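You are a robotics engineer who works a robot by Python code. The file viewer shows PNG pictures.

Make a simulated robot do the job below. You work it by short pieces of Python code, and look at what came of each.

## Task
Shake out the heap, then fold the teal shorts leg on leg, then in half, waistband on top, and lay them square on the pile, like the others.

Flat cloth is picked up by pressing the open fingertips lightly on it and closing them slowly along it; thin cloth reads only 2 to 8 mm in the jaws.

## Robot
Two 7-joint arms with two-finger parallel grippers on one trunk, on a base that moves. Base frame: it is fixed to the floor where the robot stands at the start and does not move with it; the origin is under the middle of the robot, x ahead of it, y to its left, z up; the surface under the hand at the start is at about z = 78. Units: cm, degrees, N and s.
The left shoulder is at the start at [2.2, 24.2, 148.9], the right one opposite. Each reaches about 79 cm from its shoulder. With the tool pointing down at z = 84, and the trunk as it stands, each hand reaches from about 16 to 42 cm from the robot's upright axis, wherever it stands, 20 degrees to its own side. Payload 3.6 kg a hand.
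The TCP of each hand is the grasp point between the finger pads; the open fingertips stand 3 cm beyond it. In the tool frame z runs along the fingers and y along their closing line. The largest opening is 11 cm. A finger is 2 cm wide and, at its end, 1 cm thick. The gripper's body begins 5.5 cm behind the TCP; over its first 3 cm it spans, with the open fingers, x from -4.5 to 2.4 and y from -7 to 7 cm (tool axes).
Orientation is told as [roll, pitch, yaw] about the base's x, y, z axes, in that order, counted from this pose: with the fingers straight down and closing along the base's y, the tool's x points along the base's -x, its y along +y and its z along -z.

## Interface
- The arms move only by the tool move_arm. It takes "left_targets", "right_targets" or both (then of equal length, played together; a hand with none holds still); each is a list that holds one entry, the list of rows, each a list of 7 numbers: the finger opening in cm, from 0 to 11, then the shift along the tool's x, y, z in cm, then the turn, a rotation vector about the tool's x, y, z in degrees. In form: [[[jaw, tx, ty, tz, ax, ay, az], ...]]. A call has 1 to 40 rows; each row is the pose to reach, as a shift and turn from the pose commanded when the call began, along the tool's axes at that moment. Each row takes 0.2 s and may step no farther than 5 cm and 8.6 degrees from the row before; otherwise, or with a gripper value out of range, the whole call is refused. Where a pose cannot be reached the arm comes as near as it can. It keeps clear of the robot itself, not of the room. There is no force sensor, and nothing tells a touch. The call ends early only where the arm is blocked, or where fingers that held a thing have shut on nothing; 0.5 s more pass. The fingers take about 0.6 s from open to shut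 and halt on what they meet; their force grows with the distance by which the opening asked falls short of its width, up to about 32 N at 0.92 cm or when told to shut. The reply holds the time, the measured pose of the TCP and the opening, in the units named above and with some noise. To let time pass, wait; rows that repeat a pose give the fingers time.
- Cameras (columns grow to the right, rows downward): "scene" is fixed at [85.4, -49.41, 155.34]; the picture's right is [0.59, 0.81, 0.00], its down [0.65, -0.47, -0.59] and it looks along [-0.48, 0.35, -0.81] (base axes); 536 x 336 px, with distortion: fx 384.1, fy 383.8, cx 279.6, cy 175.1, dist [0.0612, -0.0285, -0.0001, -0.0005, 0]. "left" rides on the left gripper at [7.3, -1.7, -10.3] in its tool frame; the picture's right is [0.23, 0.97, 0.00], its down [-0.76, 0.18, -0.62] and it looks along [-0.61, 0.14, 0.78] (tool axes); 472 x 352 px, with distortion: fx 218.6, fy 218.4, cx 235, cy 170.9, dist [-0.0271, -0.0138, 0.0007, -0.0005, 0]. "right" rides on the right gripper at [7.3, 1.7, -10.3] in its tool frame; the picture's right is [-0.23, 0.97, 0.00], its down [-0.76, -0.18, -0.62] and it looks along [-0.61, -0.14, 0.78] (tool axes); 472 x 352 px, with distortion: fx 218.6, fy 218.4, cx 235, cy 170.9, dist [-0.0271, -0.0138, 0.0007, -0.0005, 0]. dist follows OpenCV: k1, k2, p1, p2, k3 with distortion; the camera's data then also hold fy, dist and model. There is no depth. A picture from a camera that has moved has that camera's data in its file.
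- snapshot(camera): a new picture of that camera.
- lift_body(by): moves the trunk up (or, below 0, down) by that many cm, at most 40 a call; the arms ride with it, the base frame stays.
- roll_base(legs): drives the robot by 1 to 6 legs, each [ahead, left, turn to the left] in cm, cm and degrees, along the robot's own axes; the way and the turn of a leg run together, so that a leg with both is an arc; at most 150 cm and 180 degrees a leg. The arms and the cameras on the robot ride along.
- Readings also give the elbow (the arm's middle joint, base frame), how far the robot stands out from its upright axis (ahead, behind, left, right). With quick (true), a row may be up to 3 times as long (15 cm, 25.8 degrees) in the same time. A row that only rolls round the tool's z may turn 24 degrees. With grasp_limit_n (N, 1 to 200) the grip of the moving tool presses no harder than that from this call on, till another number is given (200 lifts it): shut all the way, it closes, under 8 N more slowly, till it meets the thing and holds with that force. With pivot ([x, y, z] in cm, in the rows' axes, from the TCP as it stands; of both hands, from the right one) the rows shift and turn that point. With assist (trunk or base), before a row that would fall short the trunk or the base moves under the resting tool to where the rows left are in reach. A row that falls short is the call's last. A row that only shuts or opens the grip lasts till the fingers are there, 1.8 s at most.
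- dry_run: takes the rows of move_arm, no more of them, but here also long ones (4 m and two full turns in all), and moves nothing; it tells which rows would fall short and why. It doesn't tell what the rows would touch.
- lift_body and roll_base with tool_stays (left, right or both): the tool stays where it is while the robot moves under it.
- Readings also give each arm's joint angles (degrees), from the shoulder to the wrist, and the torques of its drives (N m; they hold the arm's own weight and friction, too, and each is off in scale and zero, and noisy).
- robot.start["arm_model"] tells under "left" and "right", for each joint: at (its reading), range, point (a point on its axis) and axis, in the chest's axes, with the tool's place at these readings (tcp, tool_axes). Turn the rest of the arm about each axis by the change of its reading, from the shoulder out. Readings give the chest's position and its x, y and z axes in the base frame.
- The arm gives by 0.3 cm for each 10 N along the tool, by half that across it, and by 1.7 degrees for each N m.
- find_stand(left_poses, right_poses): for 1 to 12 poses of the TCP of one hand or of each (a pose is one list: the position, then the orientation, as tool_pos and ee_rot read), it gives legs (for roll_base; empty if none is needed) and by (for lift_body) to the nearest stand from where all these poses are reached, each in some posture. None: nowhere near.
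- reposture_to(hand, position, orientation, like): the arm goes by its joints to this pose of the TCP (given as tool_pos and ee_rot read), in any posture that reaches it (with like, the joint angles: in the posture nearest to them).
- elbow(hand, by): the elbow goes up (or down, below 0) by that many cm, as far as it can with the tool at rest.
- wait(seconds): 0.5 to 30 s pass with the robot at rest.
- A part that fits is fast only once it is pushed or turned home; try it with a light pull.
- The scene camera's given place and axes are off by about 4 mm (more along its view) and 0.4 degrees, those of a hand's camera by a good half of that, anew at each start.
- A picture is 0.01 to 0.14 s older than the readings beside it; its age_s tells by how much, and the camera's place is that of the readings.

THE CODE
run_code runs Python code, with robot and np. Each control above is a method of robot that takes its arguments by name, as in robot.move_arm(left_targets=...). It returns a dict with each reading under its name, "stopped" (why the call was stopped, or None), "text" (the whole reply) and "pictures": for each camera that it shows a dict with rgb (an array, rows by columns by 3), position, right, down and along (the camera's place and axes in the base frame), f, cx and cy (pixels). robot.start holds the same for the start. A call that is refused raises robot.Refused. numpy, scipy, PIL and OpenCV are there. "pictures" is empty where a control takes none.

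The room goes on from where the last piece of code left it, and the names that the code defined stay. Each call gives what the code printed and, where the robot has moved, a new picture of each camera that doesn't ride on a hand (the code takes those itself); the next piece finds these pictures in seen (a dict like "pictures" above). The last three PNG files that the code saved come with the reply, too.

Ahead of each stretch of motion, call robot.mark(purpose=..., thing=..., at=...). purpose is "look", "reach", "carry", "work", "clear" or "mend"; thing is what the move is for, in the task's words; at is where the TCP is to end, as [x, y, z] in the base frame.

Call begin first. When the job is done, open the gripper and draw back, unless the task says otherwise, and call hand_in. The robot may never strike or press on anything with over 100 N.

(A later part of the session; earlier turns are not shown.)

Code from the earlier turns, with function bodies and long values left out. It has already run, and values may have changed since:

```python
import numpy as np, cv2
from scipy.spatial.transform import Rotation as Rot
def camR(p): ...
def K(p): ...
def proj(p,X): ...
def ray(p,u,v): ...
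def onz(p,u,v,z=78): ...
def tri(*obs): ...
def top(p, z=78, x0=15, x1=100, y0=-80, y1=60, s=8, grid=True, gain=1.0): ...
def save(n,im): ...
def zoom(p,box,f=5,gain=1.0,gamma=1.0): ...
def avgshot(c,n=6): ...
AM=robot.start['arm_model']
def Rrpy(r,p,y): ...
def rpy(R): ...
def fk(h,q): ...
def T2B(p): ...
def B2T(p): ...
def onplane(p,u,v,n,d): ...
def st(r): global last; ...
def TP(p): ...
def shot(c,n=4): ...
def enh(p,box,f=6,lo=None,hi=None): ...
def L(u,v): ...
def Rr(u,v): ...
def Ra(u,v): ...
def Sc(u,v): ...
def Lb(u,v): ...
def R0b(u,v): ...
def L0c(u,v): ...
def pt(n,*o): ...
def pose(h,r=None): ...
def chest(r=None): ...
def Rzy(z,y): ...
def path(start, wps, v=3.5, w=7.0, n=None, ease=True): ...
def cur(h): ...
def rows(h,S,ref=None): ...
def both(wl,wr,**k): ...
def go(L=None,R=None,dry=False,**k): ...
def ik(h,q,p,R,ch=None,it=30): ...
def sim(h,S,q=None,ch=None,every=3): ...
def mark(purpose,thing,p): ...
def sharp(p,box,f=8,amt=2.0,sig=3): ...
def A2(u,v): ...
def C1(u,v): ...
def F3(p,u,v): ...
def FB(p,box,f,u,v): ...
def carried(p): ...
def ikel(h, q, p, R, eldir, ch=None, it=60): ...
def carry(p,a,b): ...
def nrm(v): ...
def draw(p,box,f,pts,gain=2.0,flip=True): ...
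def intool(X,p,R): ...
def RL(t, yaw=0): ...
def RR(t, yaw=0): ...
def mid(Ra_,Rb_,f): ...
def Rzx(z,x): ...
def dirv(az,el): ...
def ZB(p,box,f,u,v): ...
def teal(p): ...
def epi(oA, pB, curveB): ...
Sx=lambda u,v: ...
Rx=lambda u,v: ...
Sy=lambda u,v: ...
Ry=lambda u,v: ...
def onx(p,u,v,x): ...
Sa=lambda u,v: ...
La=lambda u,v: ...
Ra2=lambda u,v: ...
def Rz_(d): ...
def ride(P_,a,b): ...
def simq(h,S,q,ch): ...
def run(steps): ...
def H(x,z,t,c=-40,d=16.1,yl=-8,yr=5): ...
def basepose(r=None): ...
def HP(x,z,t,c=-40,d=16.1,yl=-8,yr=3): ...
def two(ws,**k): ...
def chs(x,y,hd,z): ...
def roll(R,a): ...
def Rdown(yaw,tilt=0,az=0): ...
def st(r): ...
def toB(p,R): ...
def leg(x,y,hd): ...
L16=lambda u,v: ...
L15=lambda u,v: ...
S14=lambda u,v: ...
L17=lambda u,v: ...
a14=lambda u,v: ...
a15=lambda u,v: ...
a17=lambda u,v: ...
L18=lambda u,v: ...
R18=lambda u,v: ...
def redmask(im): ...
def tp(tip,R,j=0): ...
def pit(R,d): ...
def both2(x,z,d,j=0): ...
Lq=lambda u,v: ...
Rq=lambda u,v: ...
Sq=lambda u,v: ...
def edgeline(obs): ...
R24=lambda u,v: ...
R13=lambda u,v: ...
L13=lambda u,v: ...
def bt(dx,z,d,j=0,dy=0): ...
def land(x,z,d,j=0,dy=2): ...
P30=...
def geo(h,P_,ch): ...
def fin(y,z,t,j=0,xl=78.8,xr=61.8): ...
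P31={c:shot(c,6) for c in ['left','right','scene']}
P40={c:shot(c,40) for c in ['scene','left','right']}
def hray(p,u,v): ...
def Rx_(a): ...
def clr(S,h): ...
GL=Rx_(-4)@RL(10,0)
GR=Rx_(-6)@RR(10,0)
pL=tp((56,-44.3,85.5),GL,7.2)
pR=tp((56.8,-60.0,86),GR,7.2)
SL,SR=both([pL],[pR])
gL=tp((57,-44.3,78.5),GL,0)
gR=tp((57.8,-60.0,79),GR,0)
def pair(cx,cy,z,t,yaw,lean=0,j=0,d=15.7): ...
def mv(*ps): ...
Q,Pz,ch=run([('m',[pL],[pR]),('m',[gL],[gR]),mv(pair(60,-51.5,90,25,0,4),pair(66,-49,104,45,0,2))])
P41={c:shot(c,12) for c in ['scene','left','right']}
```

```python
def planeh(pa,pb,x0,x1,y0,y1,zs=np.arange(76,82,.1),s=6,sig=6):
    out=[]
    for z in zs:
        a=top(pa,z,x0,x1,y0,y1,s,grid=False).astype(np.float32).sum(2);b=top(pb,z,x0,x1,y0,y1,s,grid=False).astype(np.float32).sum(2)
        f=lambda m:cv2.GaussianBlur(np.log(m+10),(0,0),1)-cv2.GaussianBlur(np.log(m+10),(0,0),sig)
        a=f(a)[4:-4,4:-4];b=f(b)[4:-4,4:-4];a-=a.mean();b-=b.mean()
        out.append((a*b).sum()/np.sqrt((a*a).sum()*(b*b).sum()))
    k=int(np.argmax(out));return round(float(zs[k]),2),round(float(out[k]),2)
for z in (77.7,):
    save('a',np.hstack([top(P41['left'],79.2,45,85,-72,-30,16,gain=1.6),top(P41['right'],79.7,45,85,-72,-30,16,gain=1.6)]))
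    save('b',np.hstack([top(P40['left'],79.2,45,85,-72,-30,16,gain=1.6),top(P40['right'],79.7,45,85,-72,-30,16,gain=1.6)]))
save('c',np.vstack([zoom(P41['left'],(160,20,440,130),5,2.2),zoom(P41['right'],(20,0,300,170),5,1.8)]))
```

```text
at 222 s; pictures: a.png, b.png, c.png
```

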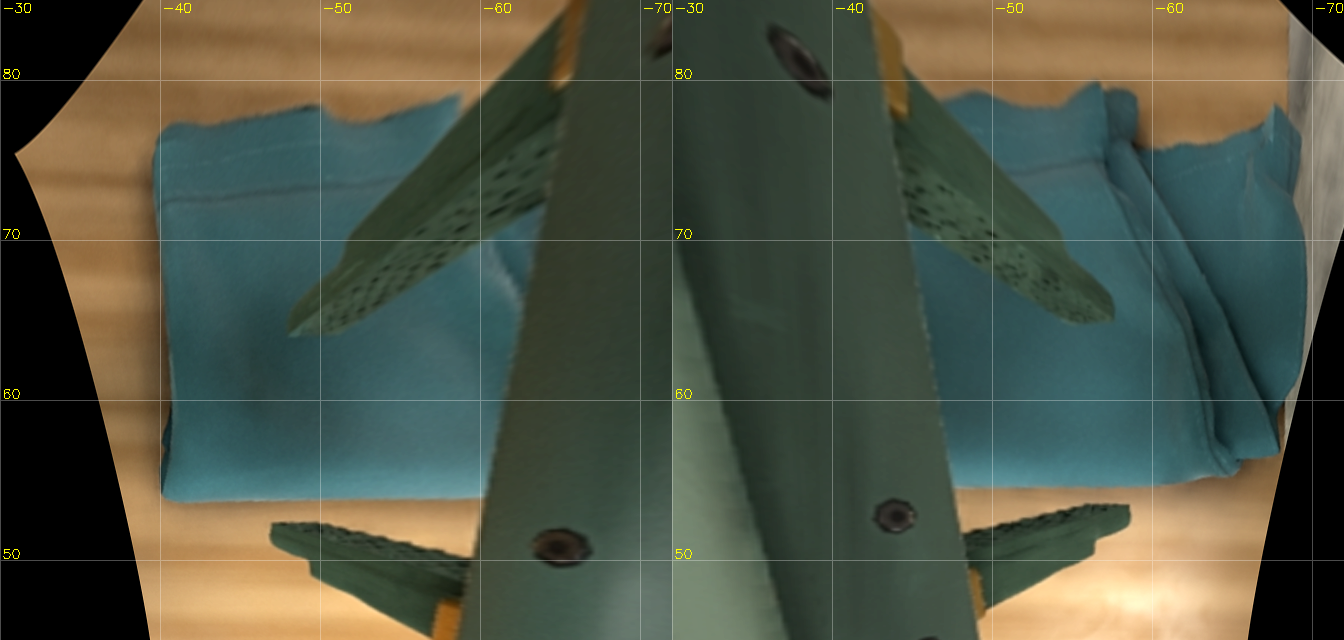

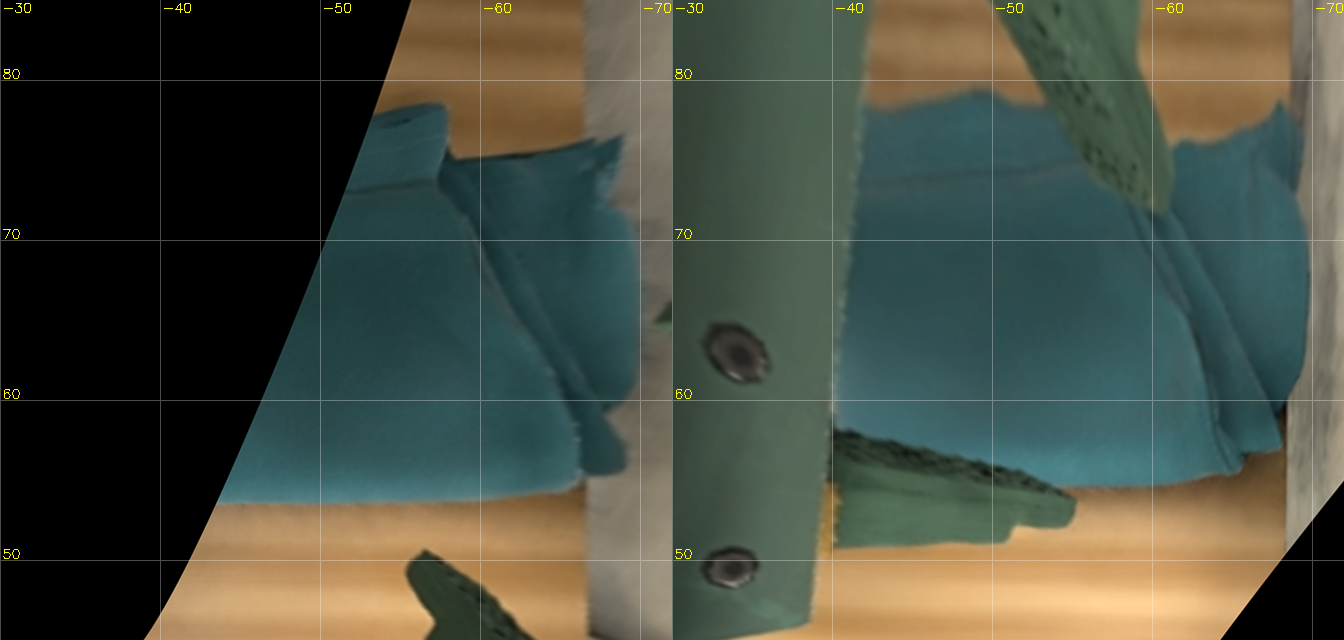

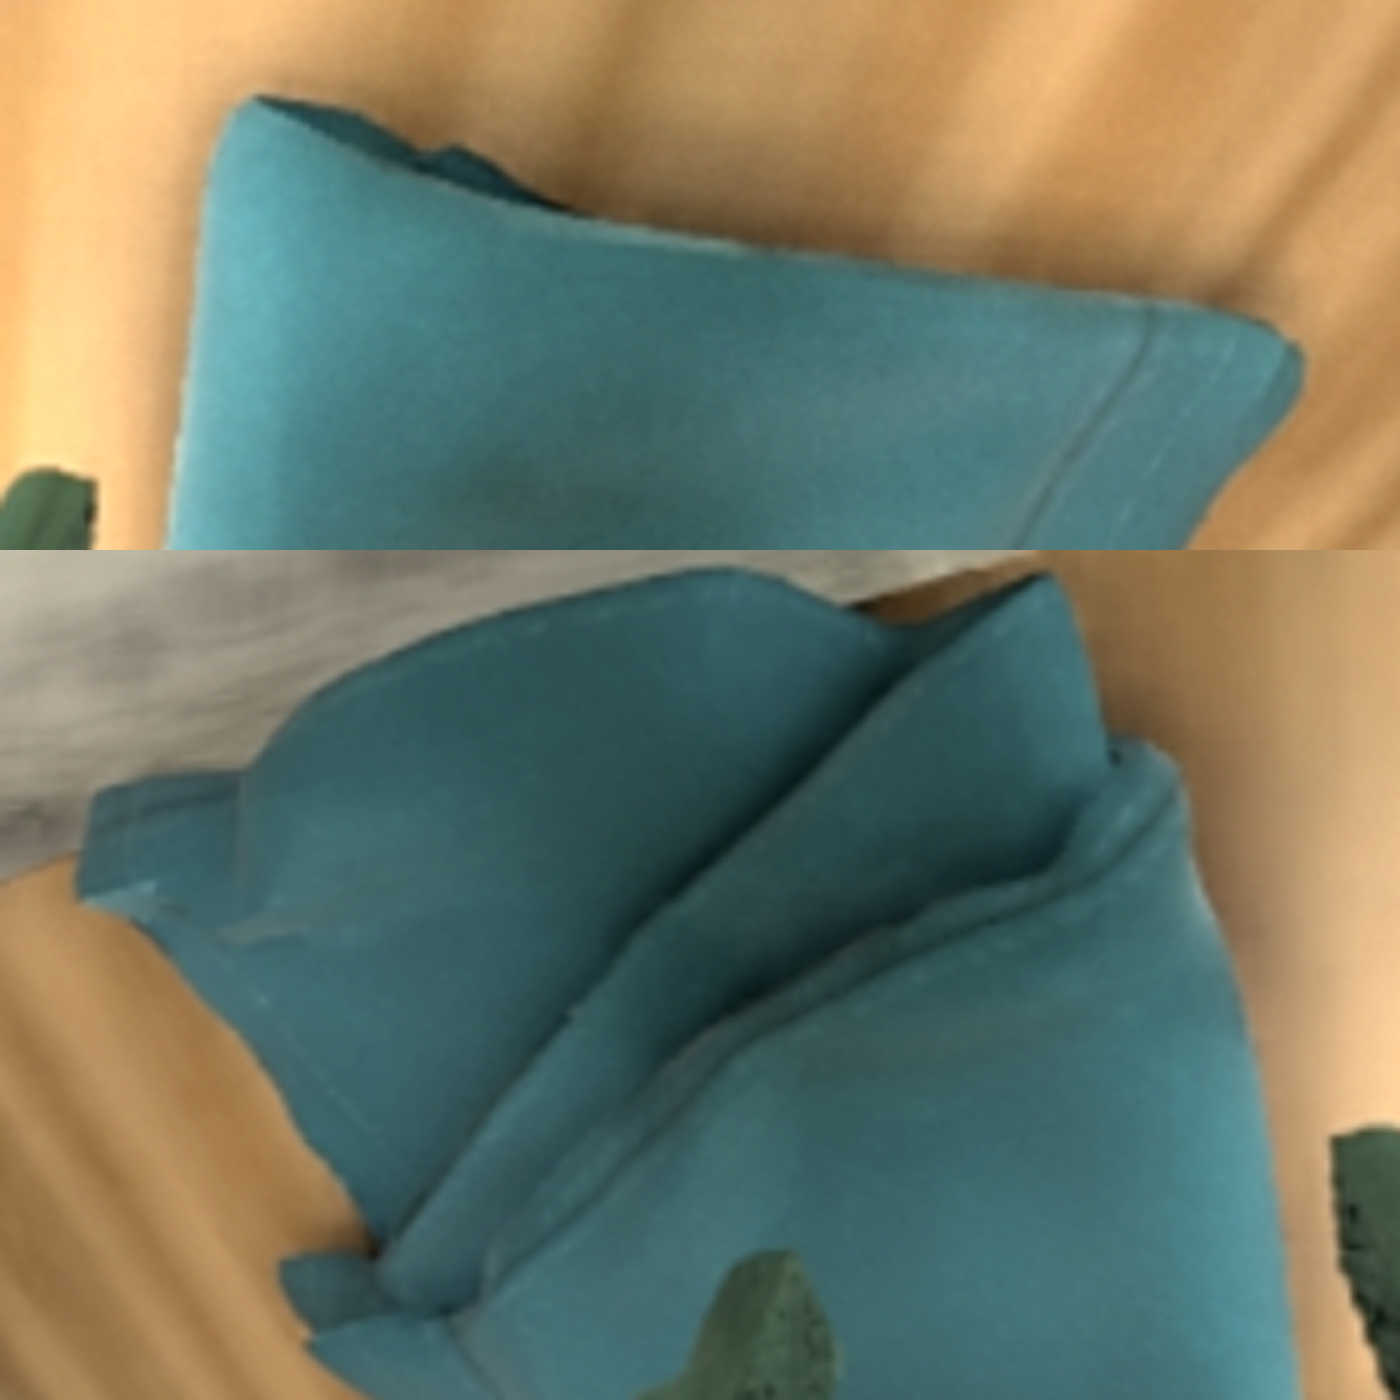

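```python
print(P30.keys(),P31.keys())
for nm,Pp in [('30',P30),('31',P31),('40',P40),('41',P41)]:
    print(nm,[ (h,np.round(Pp[h]['position'],1)) for h in ('left','right') if h in Pp])
save('a',np.hstack([top(Pp['left'],77.7,35,100,-72,-15,7,gain=1.4) for Pp in (P30,P31,P40,P41)]))
save('b',np.hstack([top(Pp['right'],78.1,35,100,-72,-15,7,gain=1.4) for Pp in (P30,P31,P40,P41)]))
```

```text
dict_keys(['left', 'right', 'scene']) dict_keys(['left', 'right', 'scene'])
30 [('left', array([ 63.7, -32.5, 104.8])), ('right', array([ 61.6, -61.5, 106.1]))]
31 [('left', array([ 57. , -39.2, 104.8])), ('right', array([ 43.5, -65. , 106.1]))]
40 [('left', array([ 57. , -39.2, 104.8])), ('right', array([ 43.5, -65. , 106.1]))]
41 [('left', array([ 52.1, -36. ,  97.8])), ('right', array([ 52.9, -66. ,  99.5]))]
at 222 s; pictures: a.png, b.png
```

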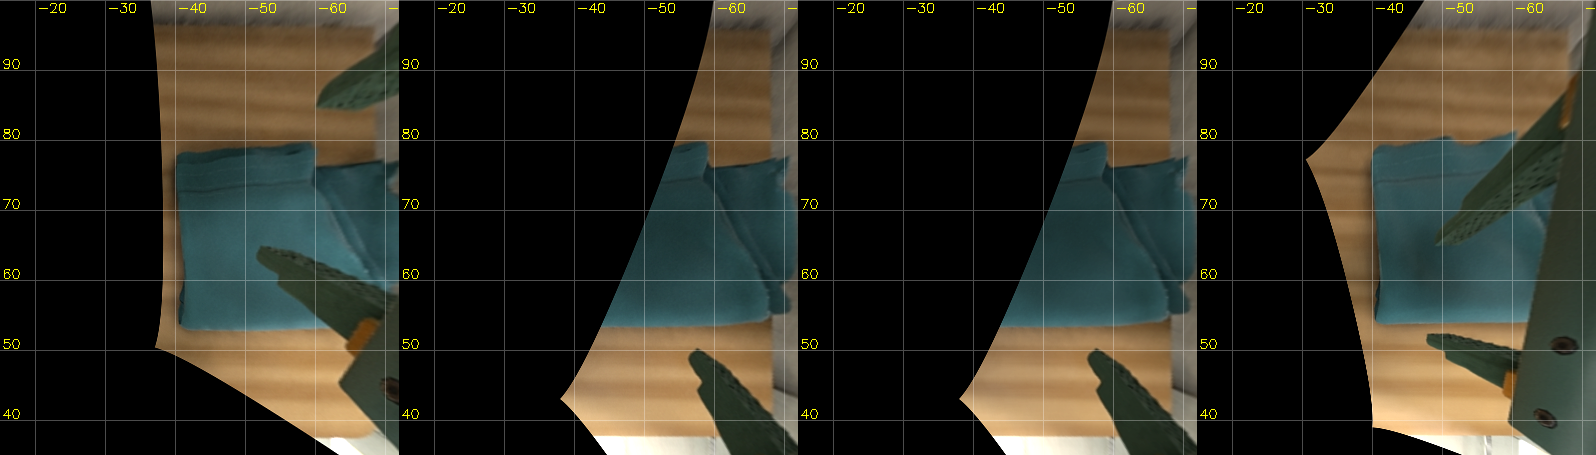

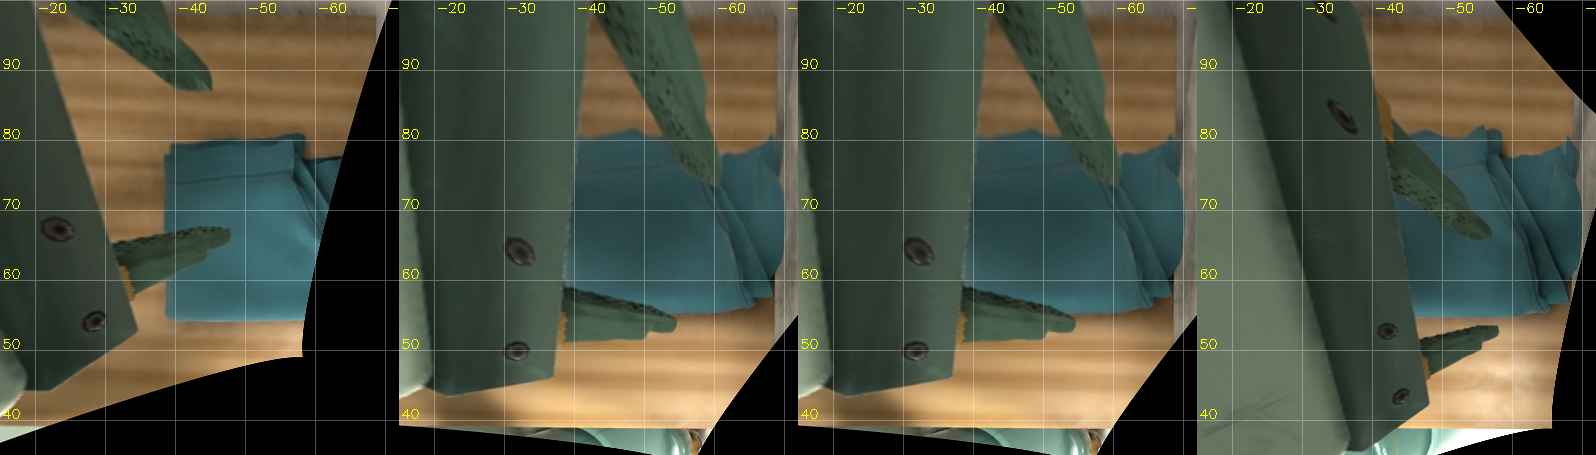

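```python
zs=np.arange(76,80,.05)
print('L30-41 near',planeh(P30['left'],P41['left'],46.5,52,-47,-42,zs,10,10),planeh(P30['left'],P41['left'],81,92,-52,-44,zs,8,10))
print('L40-41 near',planeh(P40['left'],P41['left'],39,48,-54,-44,zs,8,10),planeh(P40['left'],P41['left'],39.5,47,-56,-48,zs,8,10))
print('L30-40',planeh(P30['left'],P40['left'],43,52,-55,-49,zs,8,10))
print('R40-41 near',planeh(P40['right'],P41['right'],40,49.5,-65,-53,zs,8,10),planeh(P40['right'],P41['right'],40,54,-65,-59,zs,8,10))
print('R30-41 far',planeh(P30['right'],P41['right'],83,95,-62,-47,zs,8,10))
# fold edge rays
for h,uv in (('left',[(203,55),(197,100),(190,150)]),('right',[(258,55),(271,110),(278,160)])):
    for z in (78.6,79.2,80): print(h,z,[np.round(onz(P41[h],u,v,z),1) for u,v in uv])
```

```text
L30-41 near (76.25, 0.13) (77.5, 0.98)
L40-41 near (77.2, 0.87) (76.45, 0.85)
L30-40 (76.0, 0.57)
R40-41 near (78.7, 0.11) (79.95, 0.12)
R30-41 far (77.8, 0.98)
left 78.6 [array([ 53.8, -41.5,  78.6]), array([ 53.9, -45.4,  78.6]), array([ 53.8, -51.4,  78.6])]
left 79.2 [array([ 53.8, -41.3,  79.2]), array([ 53.8, -45.1,  79.2]), array([ 53.8, -50.9,  79.2])]
left 80 [array([ 53.7, -41.1,  80. ]), array([ 53.7, -44.7,  80. ]), array([ 53.7, -50.3,  80. ])]
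right 78.6 [array([ 55.3, -64. ,  78.6]), array([ 54.8, -59. ,  78.6]), array([ 54.7, -53.3,  78.6])]
right 79.2 [array([ 55.3, -64.1,  79.2]), array([ 54.8, -59.2,  79.2]), array([ 54.7, -53.7,  79.2])]
right 80 [array([ 55.2, -64.1,  80. ]), array([ 54.7, -59.5,  80. ]), array([ 54.6, -54.2,  80. ])]
at 222 s; pictures: none, as the robot has not moved
```

```python
def pin(h,I,t,j,lean,jc=None):
    R=Rx_(-lean)@(RL(t,0) if h=='left' else RR(t,0));e=R[:,1]*(1 if h=='left' else -1)
    return tp(np.array(I,float)-j/2*e,R,j if jc is None else jc)
IL=(59.4,-44.3,79.0);IR=(60.4,-60.0,79.5)
dL=pin('left',IL,8.5,7.2,3);dR=pin('right',IR,8.5,7.2,5)
for h,d in (('left',dL),('right',dR)):
    p,R,j=d;print(h,[np.round(p+R@np.array([x,y,3]),2) for x in (-1,1) for y in (-4.6,3.6,-3.6,4.6)])
SL,SR=both([dL],[dR],v=1.8)
print(len(SL),clr(SR,'right'))
r=go(SL,SR,dry=True)
if 'every row' in r['text']:
    mark('reach','teal shorts, fold edge',dL[0])
    t0={h:np.array(last[h+'_joint torques']) for h in ('left','right')}
    r=go(SL,SR)
    print(dL[0],dR[0],[np.round(np.array(last[h+'_joint torques'])-t0[h],1) for h in t0])
    P42={c:shot(c,12) for c in ['scene','left','right']}
    save('b',np.hstack([zoom(P42['left'],(0,0,472,352),2,1.4),zoom(P42['right'],(0,0,472,352),2,1.4)]))
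```

```text
left [array([ 51.29, -45.36,  77.84]), array([ 59.4 , -45.3 ,  79.05]), array([ 52.28, -45.35,  77.99]), array([ 60.39, -45.29,  79.2 ]), array([ 51.29, -43.36,  77.74]), array([ 59.4 , -43.3 ,  78.95]), array([ 52.28, -43.36,  77.88]), array([ 60.39, -43.29,  79.1 ])]
right [array([ 61.39, -58.99,  79.56]), array([ 53.28, -59.1 ,  78.35]), array([ 60.4 , -59.  ,  79.41]), array([ 52.29, -59.11,  78.21]), array([ 61.39, -60.98,  79.73]), array([ 53.28, -61.09,  78.53]), array([ 60.4 , -61.  ,  79.59]), array([ 52.29, -61.1 ,  78.38])]
6 -69.158867887812
every row is in reach
stopped None t 223.2
left T [ 55.5 -44.2  81.6] rpyT [  8.6  -3.  -90.2] open 7.2 q [37.8, -6.5, -49.2, 76.0, 52.8, -121.3, 39.0] elbT [ 51.  -14.5  97.4]
right T [ 56.4 -59.8  81.8] rpyT [-8.8  5.1 89.8] open 7.18 q [46.6, 12.7, -43.0, 70.4, 62.5, -103.8, -62.1] elbT [ 24.8 -54.2 100.5]
baseT [ 20.8 -14.6] -38.0 chest [25.93, -14.1, 122.88] out [61.0, 33.0, 30.0, 37.0]
[ 55.39611466 -44.17256542  81.43159672] [ 56.39611466 -59.78778154  81.92566805] [array([-2.6,  1.7,  0.8, -0.7,  0.3,  0.3,  0.1]), array([ 0.2, -0.1, -0.3, -0.2, -0. , -0.1,  0. ])]
at 223 s; pictures: scene, b.png
```

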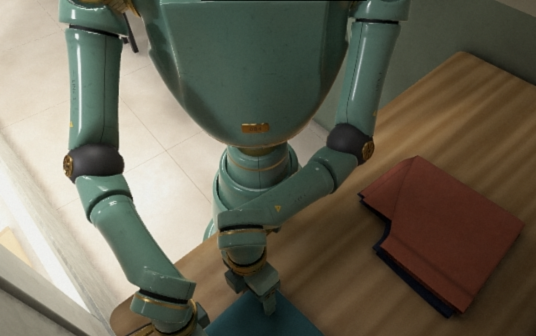

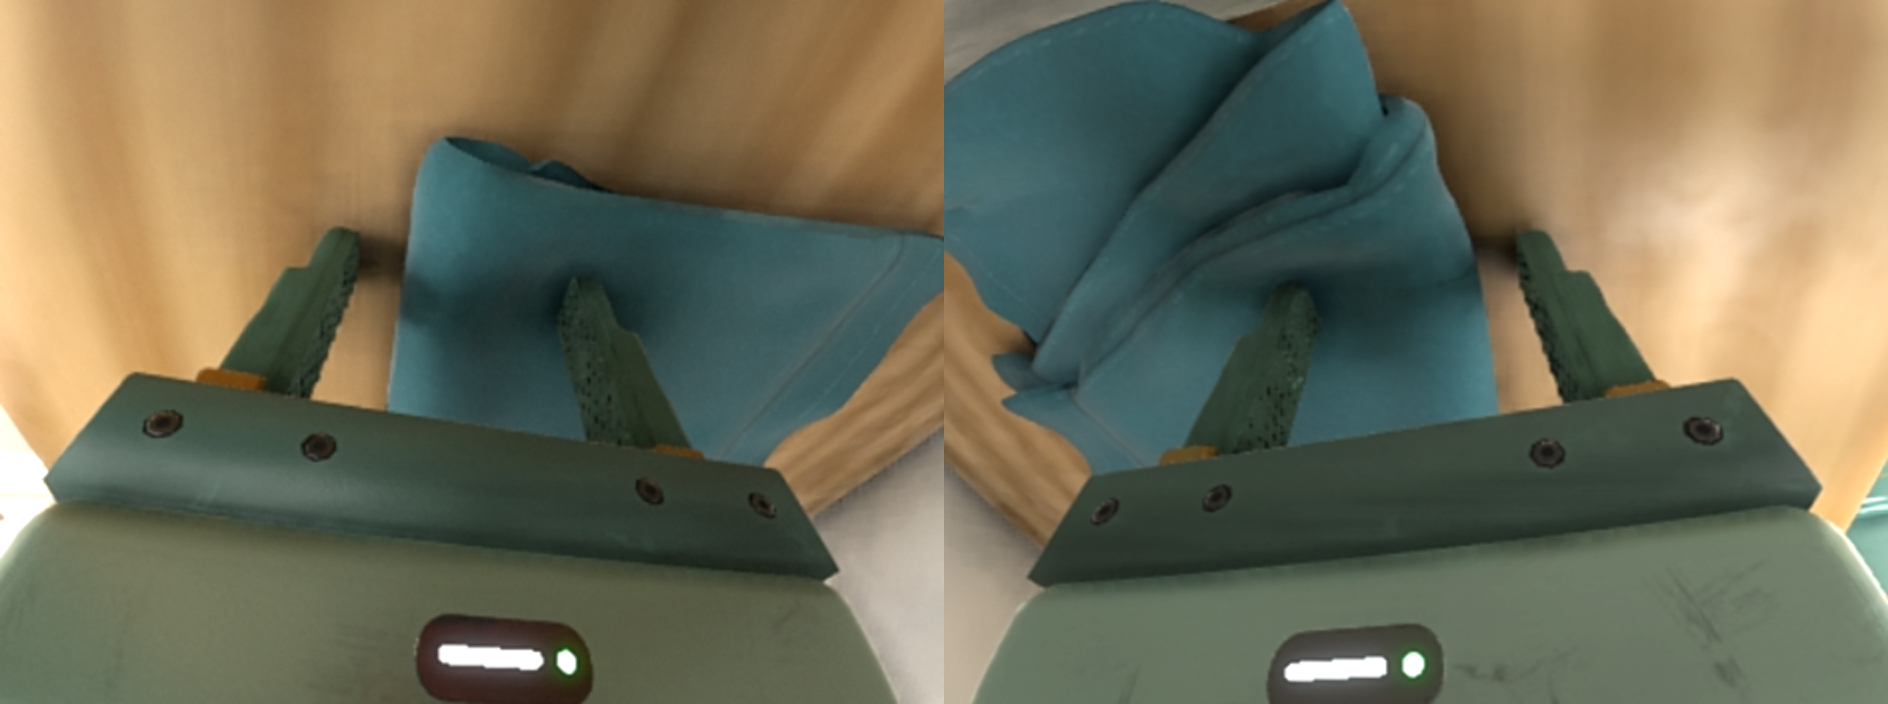

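```python
def Jv(h,q,P):
    c,C=chest();x,Rx,pts,ax=fk(h,q);Pc=C.T@(P-c)
    return (C@np.cross(ax,Pc-pts).T)/100
T=[robot.snapshot(camera='left') for _ in range(12)]
print(T[0].keys())
if 'left_joint torques' in T[0]:
    tq={h:np.mean([t[h+'_joint torques'] for t in T],0) for h in ('left','right')}
    print({h:np.std([t[h+'_joint torques'] for t in T],0).round(2) for h in tq})
    print({h:np.mean([B2T(t[h+'_tool_pos']) for t in T],0).round(2) for h in tq})
else: tq={h:np.array(last[h+'_joint torques']) for h in ('left','right')}
for h in ('left','right'):
    p,R=pose(h);q=np.array(last[h+'_joint angles']);s=1 if h=='left' else -1
    print(h,'d',np.round(tq[h]-t0[h],2))
    for nm,y in (('inner',3.9*s),('outer',-4.4*s)):
        print('  ',nm,np.round(-Jv(h,q,p+R@np.array([0,y,3])).T@np.array([0,0,6.]),2))
save('a',np.hstack([zoom(P42['left'],(130,50,330,200),5,1.8),zoom(P42['right'],(130,50,330,200),5,1.8)]))
```

```text
dict_keys(['stopped', 'text', 'taken', 'pictures'])
left d [-2.58  1.7   0.77 -0.69  0.27  0.26  0.09]
   inner [-2.58  1.22 -0.45 -1.74  0.42  0.19  0.01]
   outer [-2.19  1.49 -0.65 -1.69 -0.07 -0.09 -0.01]
right d [ 0.16 -0.07 -0.28 -0.16 -0.01 -0.11  0.02]
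   inner [-3.2   0.58 -1.18 -1.81  0.08 -0.29 -0.02]
   outer [-2.82  0.35 -0.91 -1.4   0.12  0.1   0.02]
at 223 s; pictures: a.png
```

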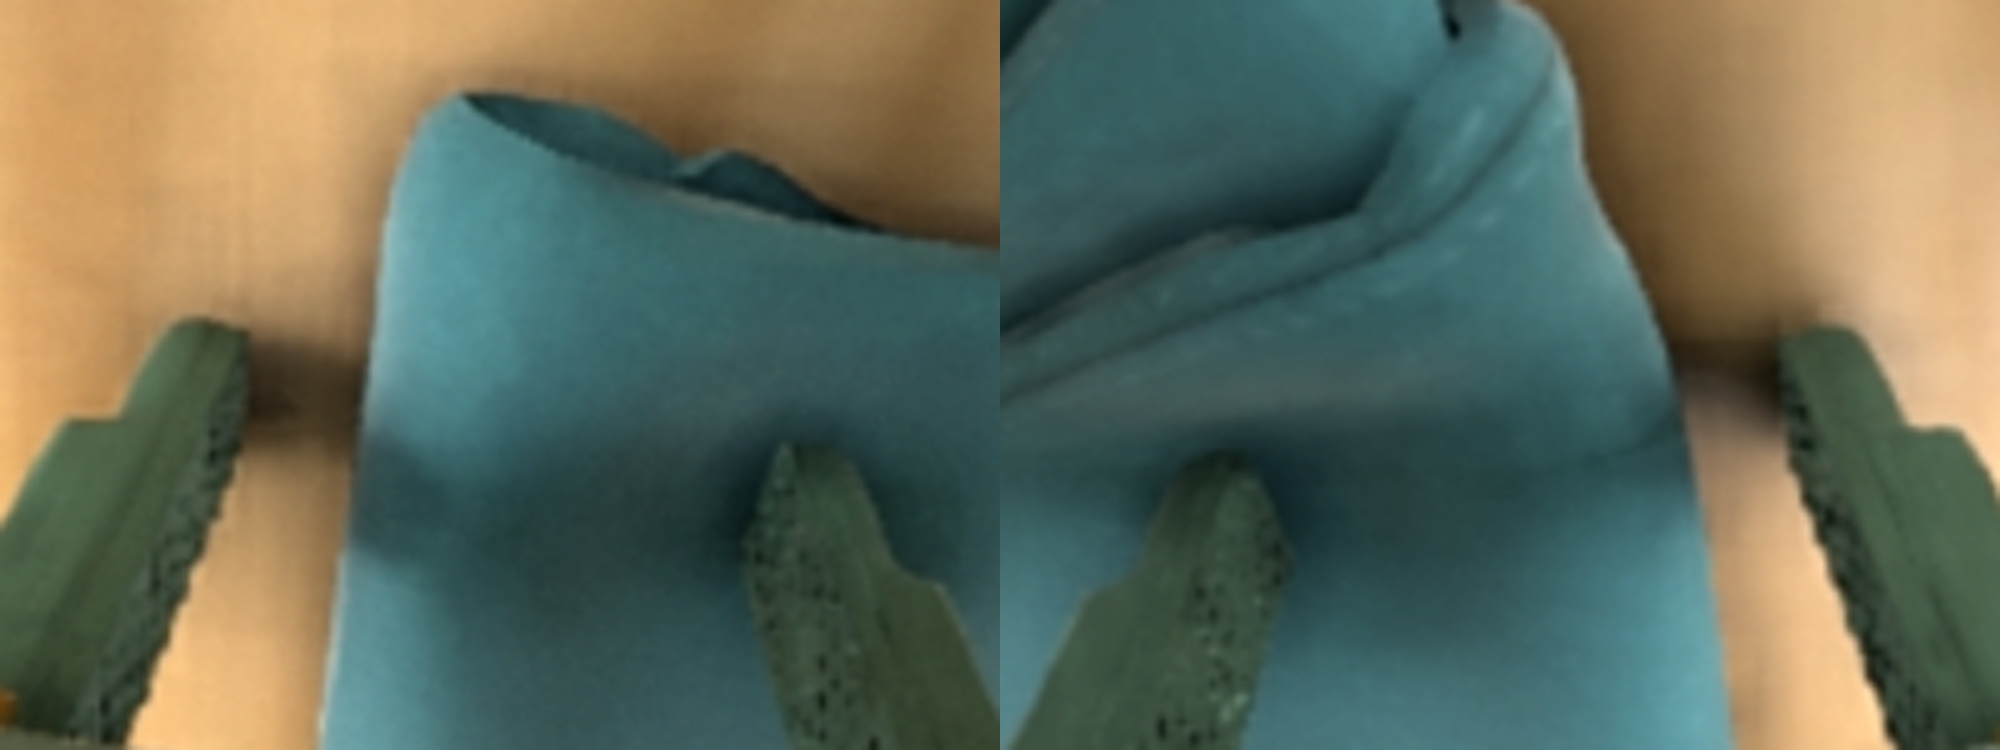

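```python
def scoop(h,I,low,lean,js):
    S=[]
    for j in js:
        je=max(j,1.3)
        t=min(24,np.degrees(np.arcsin(min(1,(I[2]-low-np.sin(np.radians(lean)))/(je+1)))))
        S.append(pin(h,I,t,je,lean,j));
    return S
js=[6.7,6.1,5.5,4.9,4.3,3.7,3.1,2.5,1.9,1.3,0,0]
SL=scoop('left',(59.5,-44.3,79.15),77.8,3,js);SR=scoop('right',(60.4,-60.0,79.25),78.0,5,js)
for a,b in zip(SL,SR): print(np.round(a[0],2),round(np.degrees(np.arcsin(a[1][0,2])),1),np.round(b[0],2),round(np.degrees(np.arcsin(b[1][0,2])),1),a[2])
print(clr(SR,'right'));r=go(SL,SR,dry=True)
ch=chest();simq('left',SL,np.array(last['left_joint angles']),ch);simq('right',SR,np.array(last['right_joint angles']),ch)
```

```text
[ 55.69 -44.17  81.54] 9.7 [ 56.64 -59.79  81.7 ] 8.7 6.7
[ 55.95 -44.17  81.54] 10.5 [ 56.9  -59.79  81.7 ] 9.4 6.1
[ 56.21 -44.17  81.54] 11.5 [ 57.16 -59.79  81.7 ] 10.3 5.5
[ 56.45 -44.18  81.53] 12.7 [ 57.41 -59.79  81.7 ] 11.4 4.9
[ 56.68 -44.18  81.53] 14.2 [ 57.64 -59.79  81.7 ] 12.7 4.3
[ 56.89 -44.18  81.52] 16.0 [ 57.87 -59.79  81.69] 14.3 3.7
[ 57.08 -44.18  81.5 ] 18.5 [ 58.06 -59.79  81.68] 16.5 3.1
[ 57.23 -44.18  81.47] 21.8 [ 58.22 -59.79  81.66] 19.4 2.5
[ 57.41 -44.18  81.5 ] 24.0 [ 58.33 -59.79  81.61] 23.6 1.9
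[ 57.69 -44.17  81.62] 24.0 [ 58.59 -59.78  81.72] 24.0 1.3
[ 57.69 -44.17  81.62] 24.0 [ 58.59 -59.78  81.72] 24.0 0
[ 57.69 -44.17  81.62] 24.0 [ 58.59 -59.78  81.72] 24.0 0
-69.30401635596058
every row is in reach
  left: end [ 58. -44.  82.] q [  39.   -6.  -57.   75.   40. -119.   43.] err 0.0 margin 17 |q6|min 119 elbow y -14..-14 zmin 97 end [ 51. -14.  98.]
  right: end [ 59. -60.  82.] q [ 42.  16. -42.  75.  55. -83. -71.] err 0.0 margin 35 |q6|min 83 elbow y -54..-54 zmin 99 end [ 22. -54.  99.]
at 223 s; pictures: scene
```

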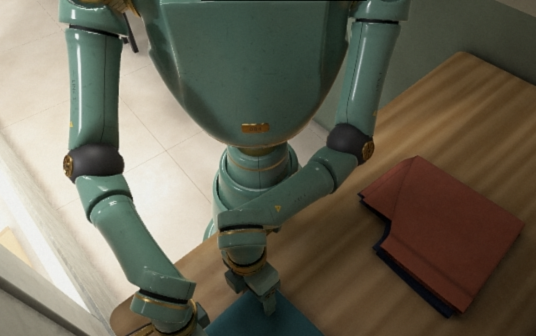

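```python
SL=scoop('left',(59.5,-44.3,79.2),77.85,3,js);SR=scoop('right',(60.4,-60.0,79.18),77.95,5,js)
mark('reach','teal shorts, fold edge',SL[-1][0])
t1={h:np.array(last[h+'_joint torques']) for h in ('left','right')}
r=go(SL,SR)
print([np.round(np.array(last[h+'_joint torques'])-t0[h],1) for h in t0])
P43={c:shot(c,12) for c in ['scene','left','right']}
save('b',np.hstack([zoom(P43['left'],(0,0,472,352),2,1.5),zoom(P43['right'],(0,0,472,352),2,1.5)]))
save('a',np.hstack([zoom(P43['left'],(130,20,350,220),4,2.0),zoom(P43['right'],(110,0,330,200),4,2.0)]))
```

```text
stopped None t 226.3
left T [ 57.6 -44.2  81.8] rpyT [ 24.5  -2.8 -90.1] open 1.48 q [38.8, -5.9, -56.9, 75.6, 39.9, -120.0, 43.3] elbT [ 51.2 -14.5  97.5]
right T [ 58.6 -59.8  81.9] rpyT [-24.    5.   90.3] open 0.85 q [42.5, 16.1, -42.1, 75.6, 55.4, -83.6, -71.0] elbT [ 22.1 -54.6  99.3]
baseT [ 20.8 -14.6] -38.0 chest [25.88, -14.05, 122.85] out [61.0, 33.0, 30.0, 38.0]
[array([-3.4,  1.4,  0.5, -1.9,  0.4,  0.2,  0. ]), array([-4.6,  0.3, -0.6, -1.6,  0. , -0.3,  0. ])]
at 226 s; pictures: scene, b.png, a.png
```

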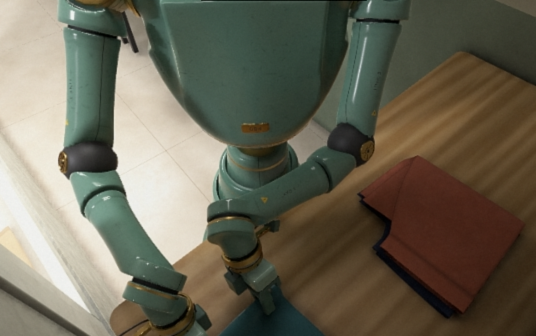

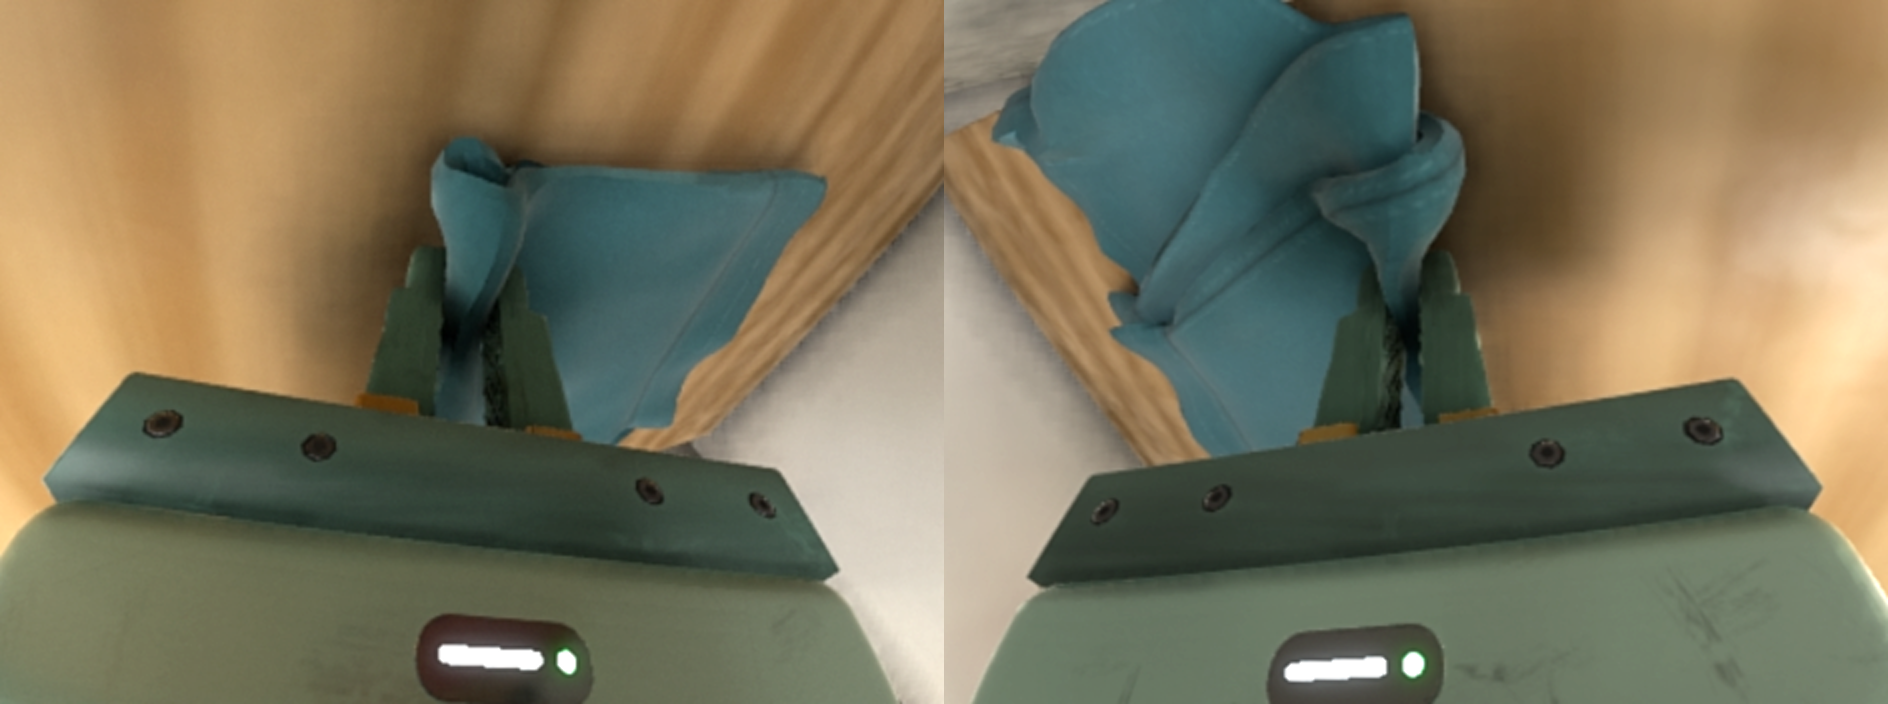

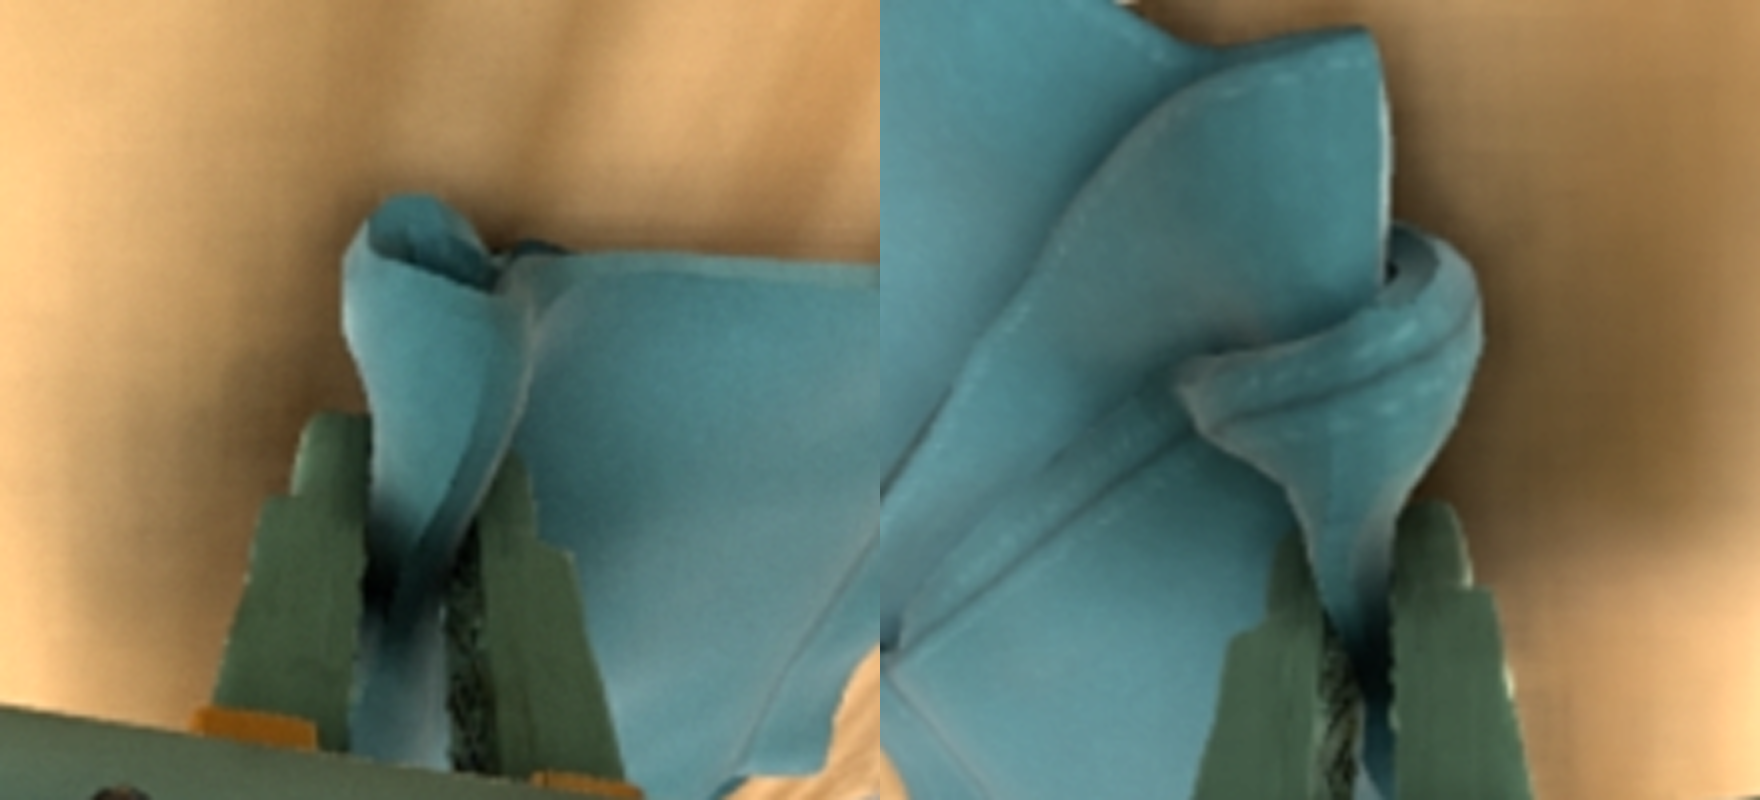

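```python
pr=P43['right']
save('a',np.hstack([top(Pp['right'],79.7,48,82,-73,-50,24,gain=1.8) for Pp in (P41,P42,P43)]))
save('b',zoom(pr,(130,0,300,190),7,2.0))
print('before',pt('corner',(P41['right'],20+1050/5,(573-550)/5),(P42['right'],(1338-944)/2,1)))
for uv in [(232,7.5),(235,30),(236,55),(236,68),(185,96),(260,80),(245,57)]:
    print(uv,[np.round(onz(pr,*uv,z),1) for z in (79,80,81,82,83)])
p,R=pose('right');print('tips',[np.round(p+R@np.array([0,y,3]),2) for y in (-1.42,-.42,.42,1.42)])
```

```text
corner [ 56.5 -67.7  81.1] [0.06 0.06]
before [ 56.45991538 -67.72315093  81.06195636]
(232, 7.5) [array([ 58.6, -67.2,  79. ]), array([ 58.1, -67.2,  80. ]), array([ 57.7, -67.1,  81. ]), array([ 57.2, -67. ,  82. ]), array([ 56.7, -67. ,  83. ])]
(235, 30) [array([ 58.6, -66.2,  79. ]), array([ 58.2, -66.3,  80. ]), array([ 57.7, -66.3,  81. ]), array([ 57.2, -66.3,  82. ]), array([ 56.8, -66.3,  83. ])]
(236, 55) [array([ 58.8, -65.1,  79. ]), array([ 58.3, -65.2,  80. ]), array([ 57.9, -65.3,  81. ]), array([ 57.4, -65.4,  82. ]), array([ 56.9, -65.5,  83. ])]
(236, 68) [array([ 59. , -64.4,  79. ]), array([ 58.5, -64.5,  80. ]), array([ 58. , -64.7,  81. ]), array([ 57.5, -64.9,  82. ]), array([ 57., -65.,  83.])]
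(185, 96) [array([ 63.2, -63. ,  79. ]), array([ 62.4, -63.3,  80. ]), array([ 61.5, -63.6,  81. ]), array([ 60.7, -63.8,  82. ]), array([ 59.9, -64.1,  83. ])]
(260, 80) [array([ 57.6, -63.6,  79. ]), array([ 57.2, -63.8,  80. ]), array([ 56.8, -64. ,  81. ]), array([ 56.5, -64.3,  82. ]), array([ 56.1, -64.5,  83. ])]
(245, 57) [array([ 58.3, -64.9,  79. ]), array([ 57.9, -65. ,  80. ]), array([ 57.4, -65.1,  81. ]), array([ 57. , -65.3,  82. ]), array([ 56.5, -65.4,  83. ])]
tips [array([ 61.13, -59.96,  79.79]), array([ 60.22, -60.  ,  79.38]), array([ 59.45, -60.03,  79.04]), array([ 58.54, -60.07,  78.63])]
at 226 s; pictures: a.png, b.png
```

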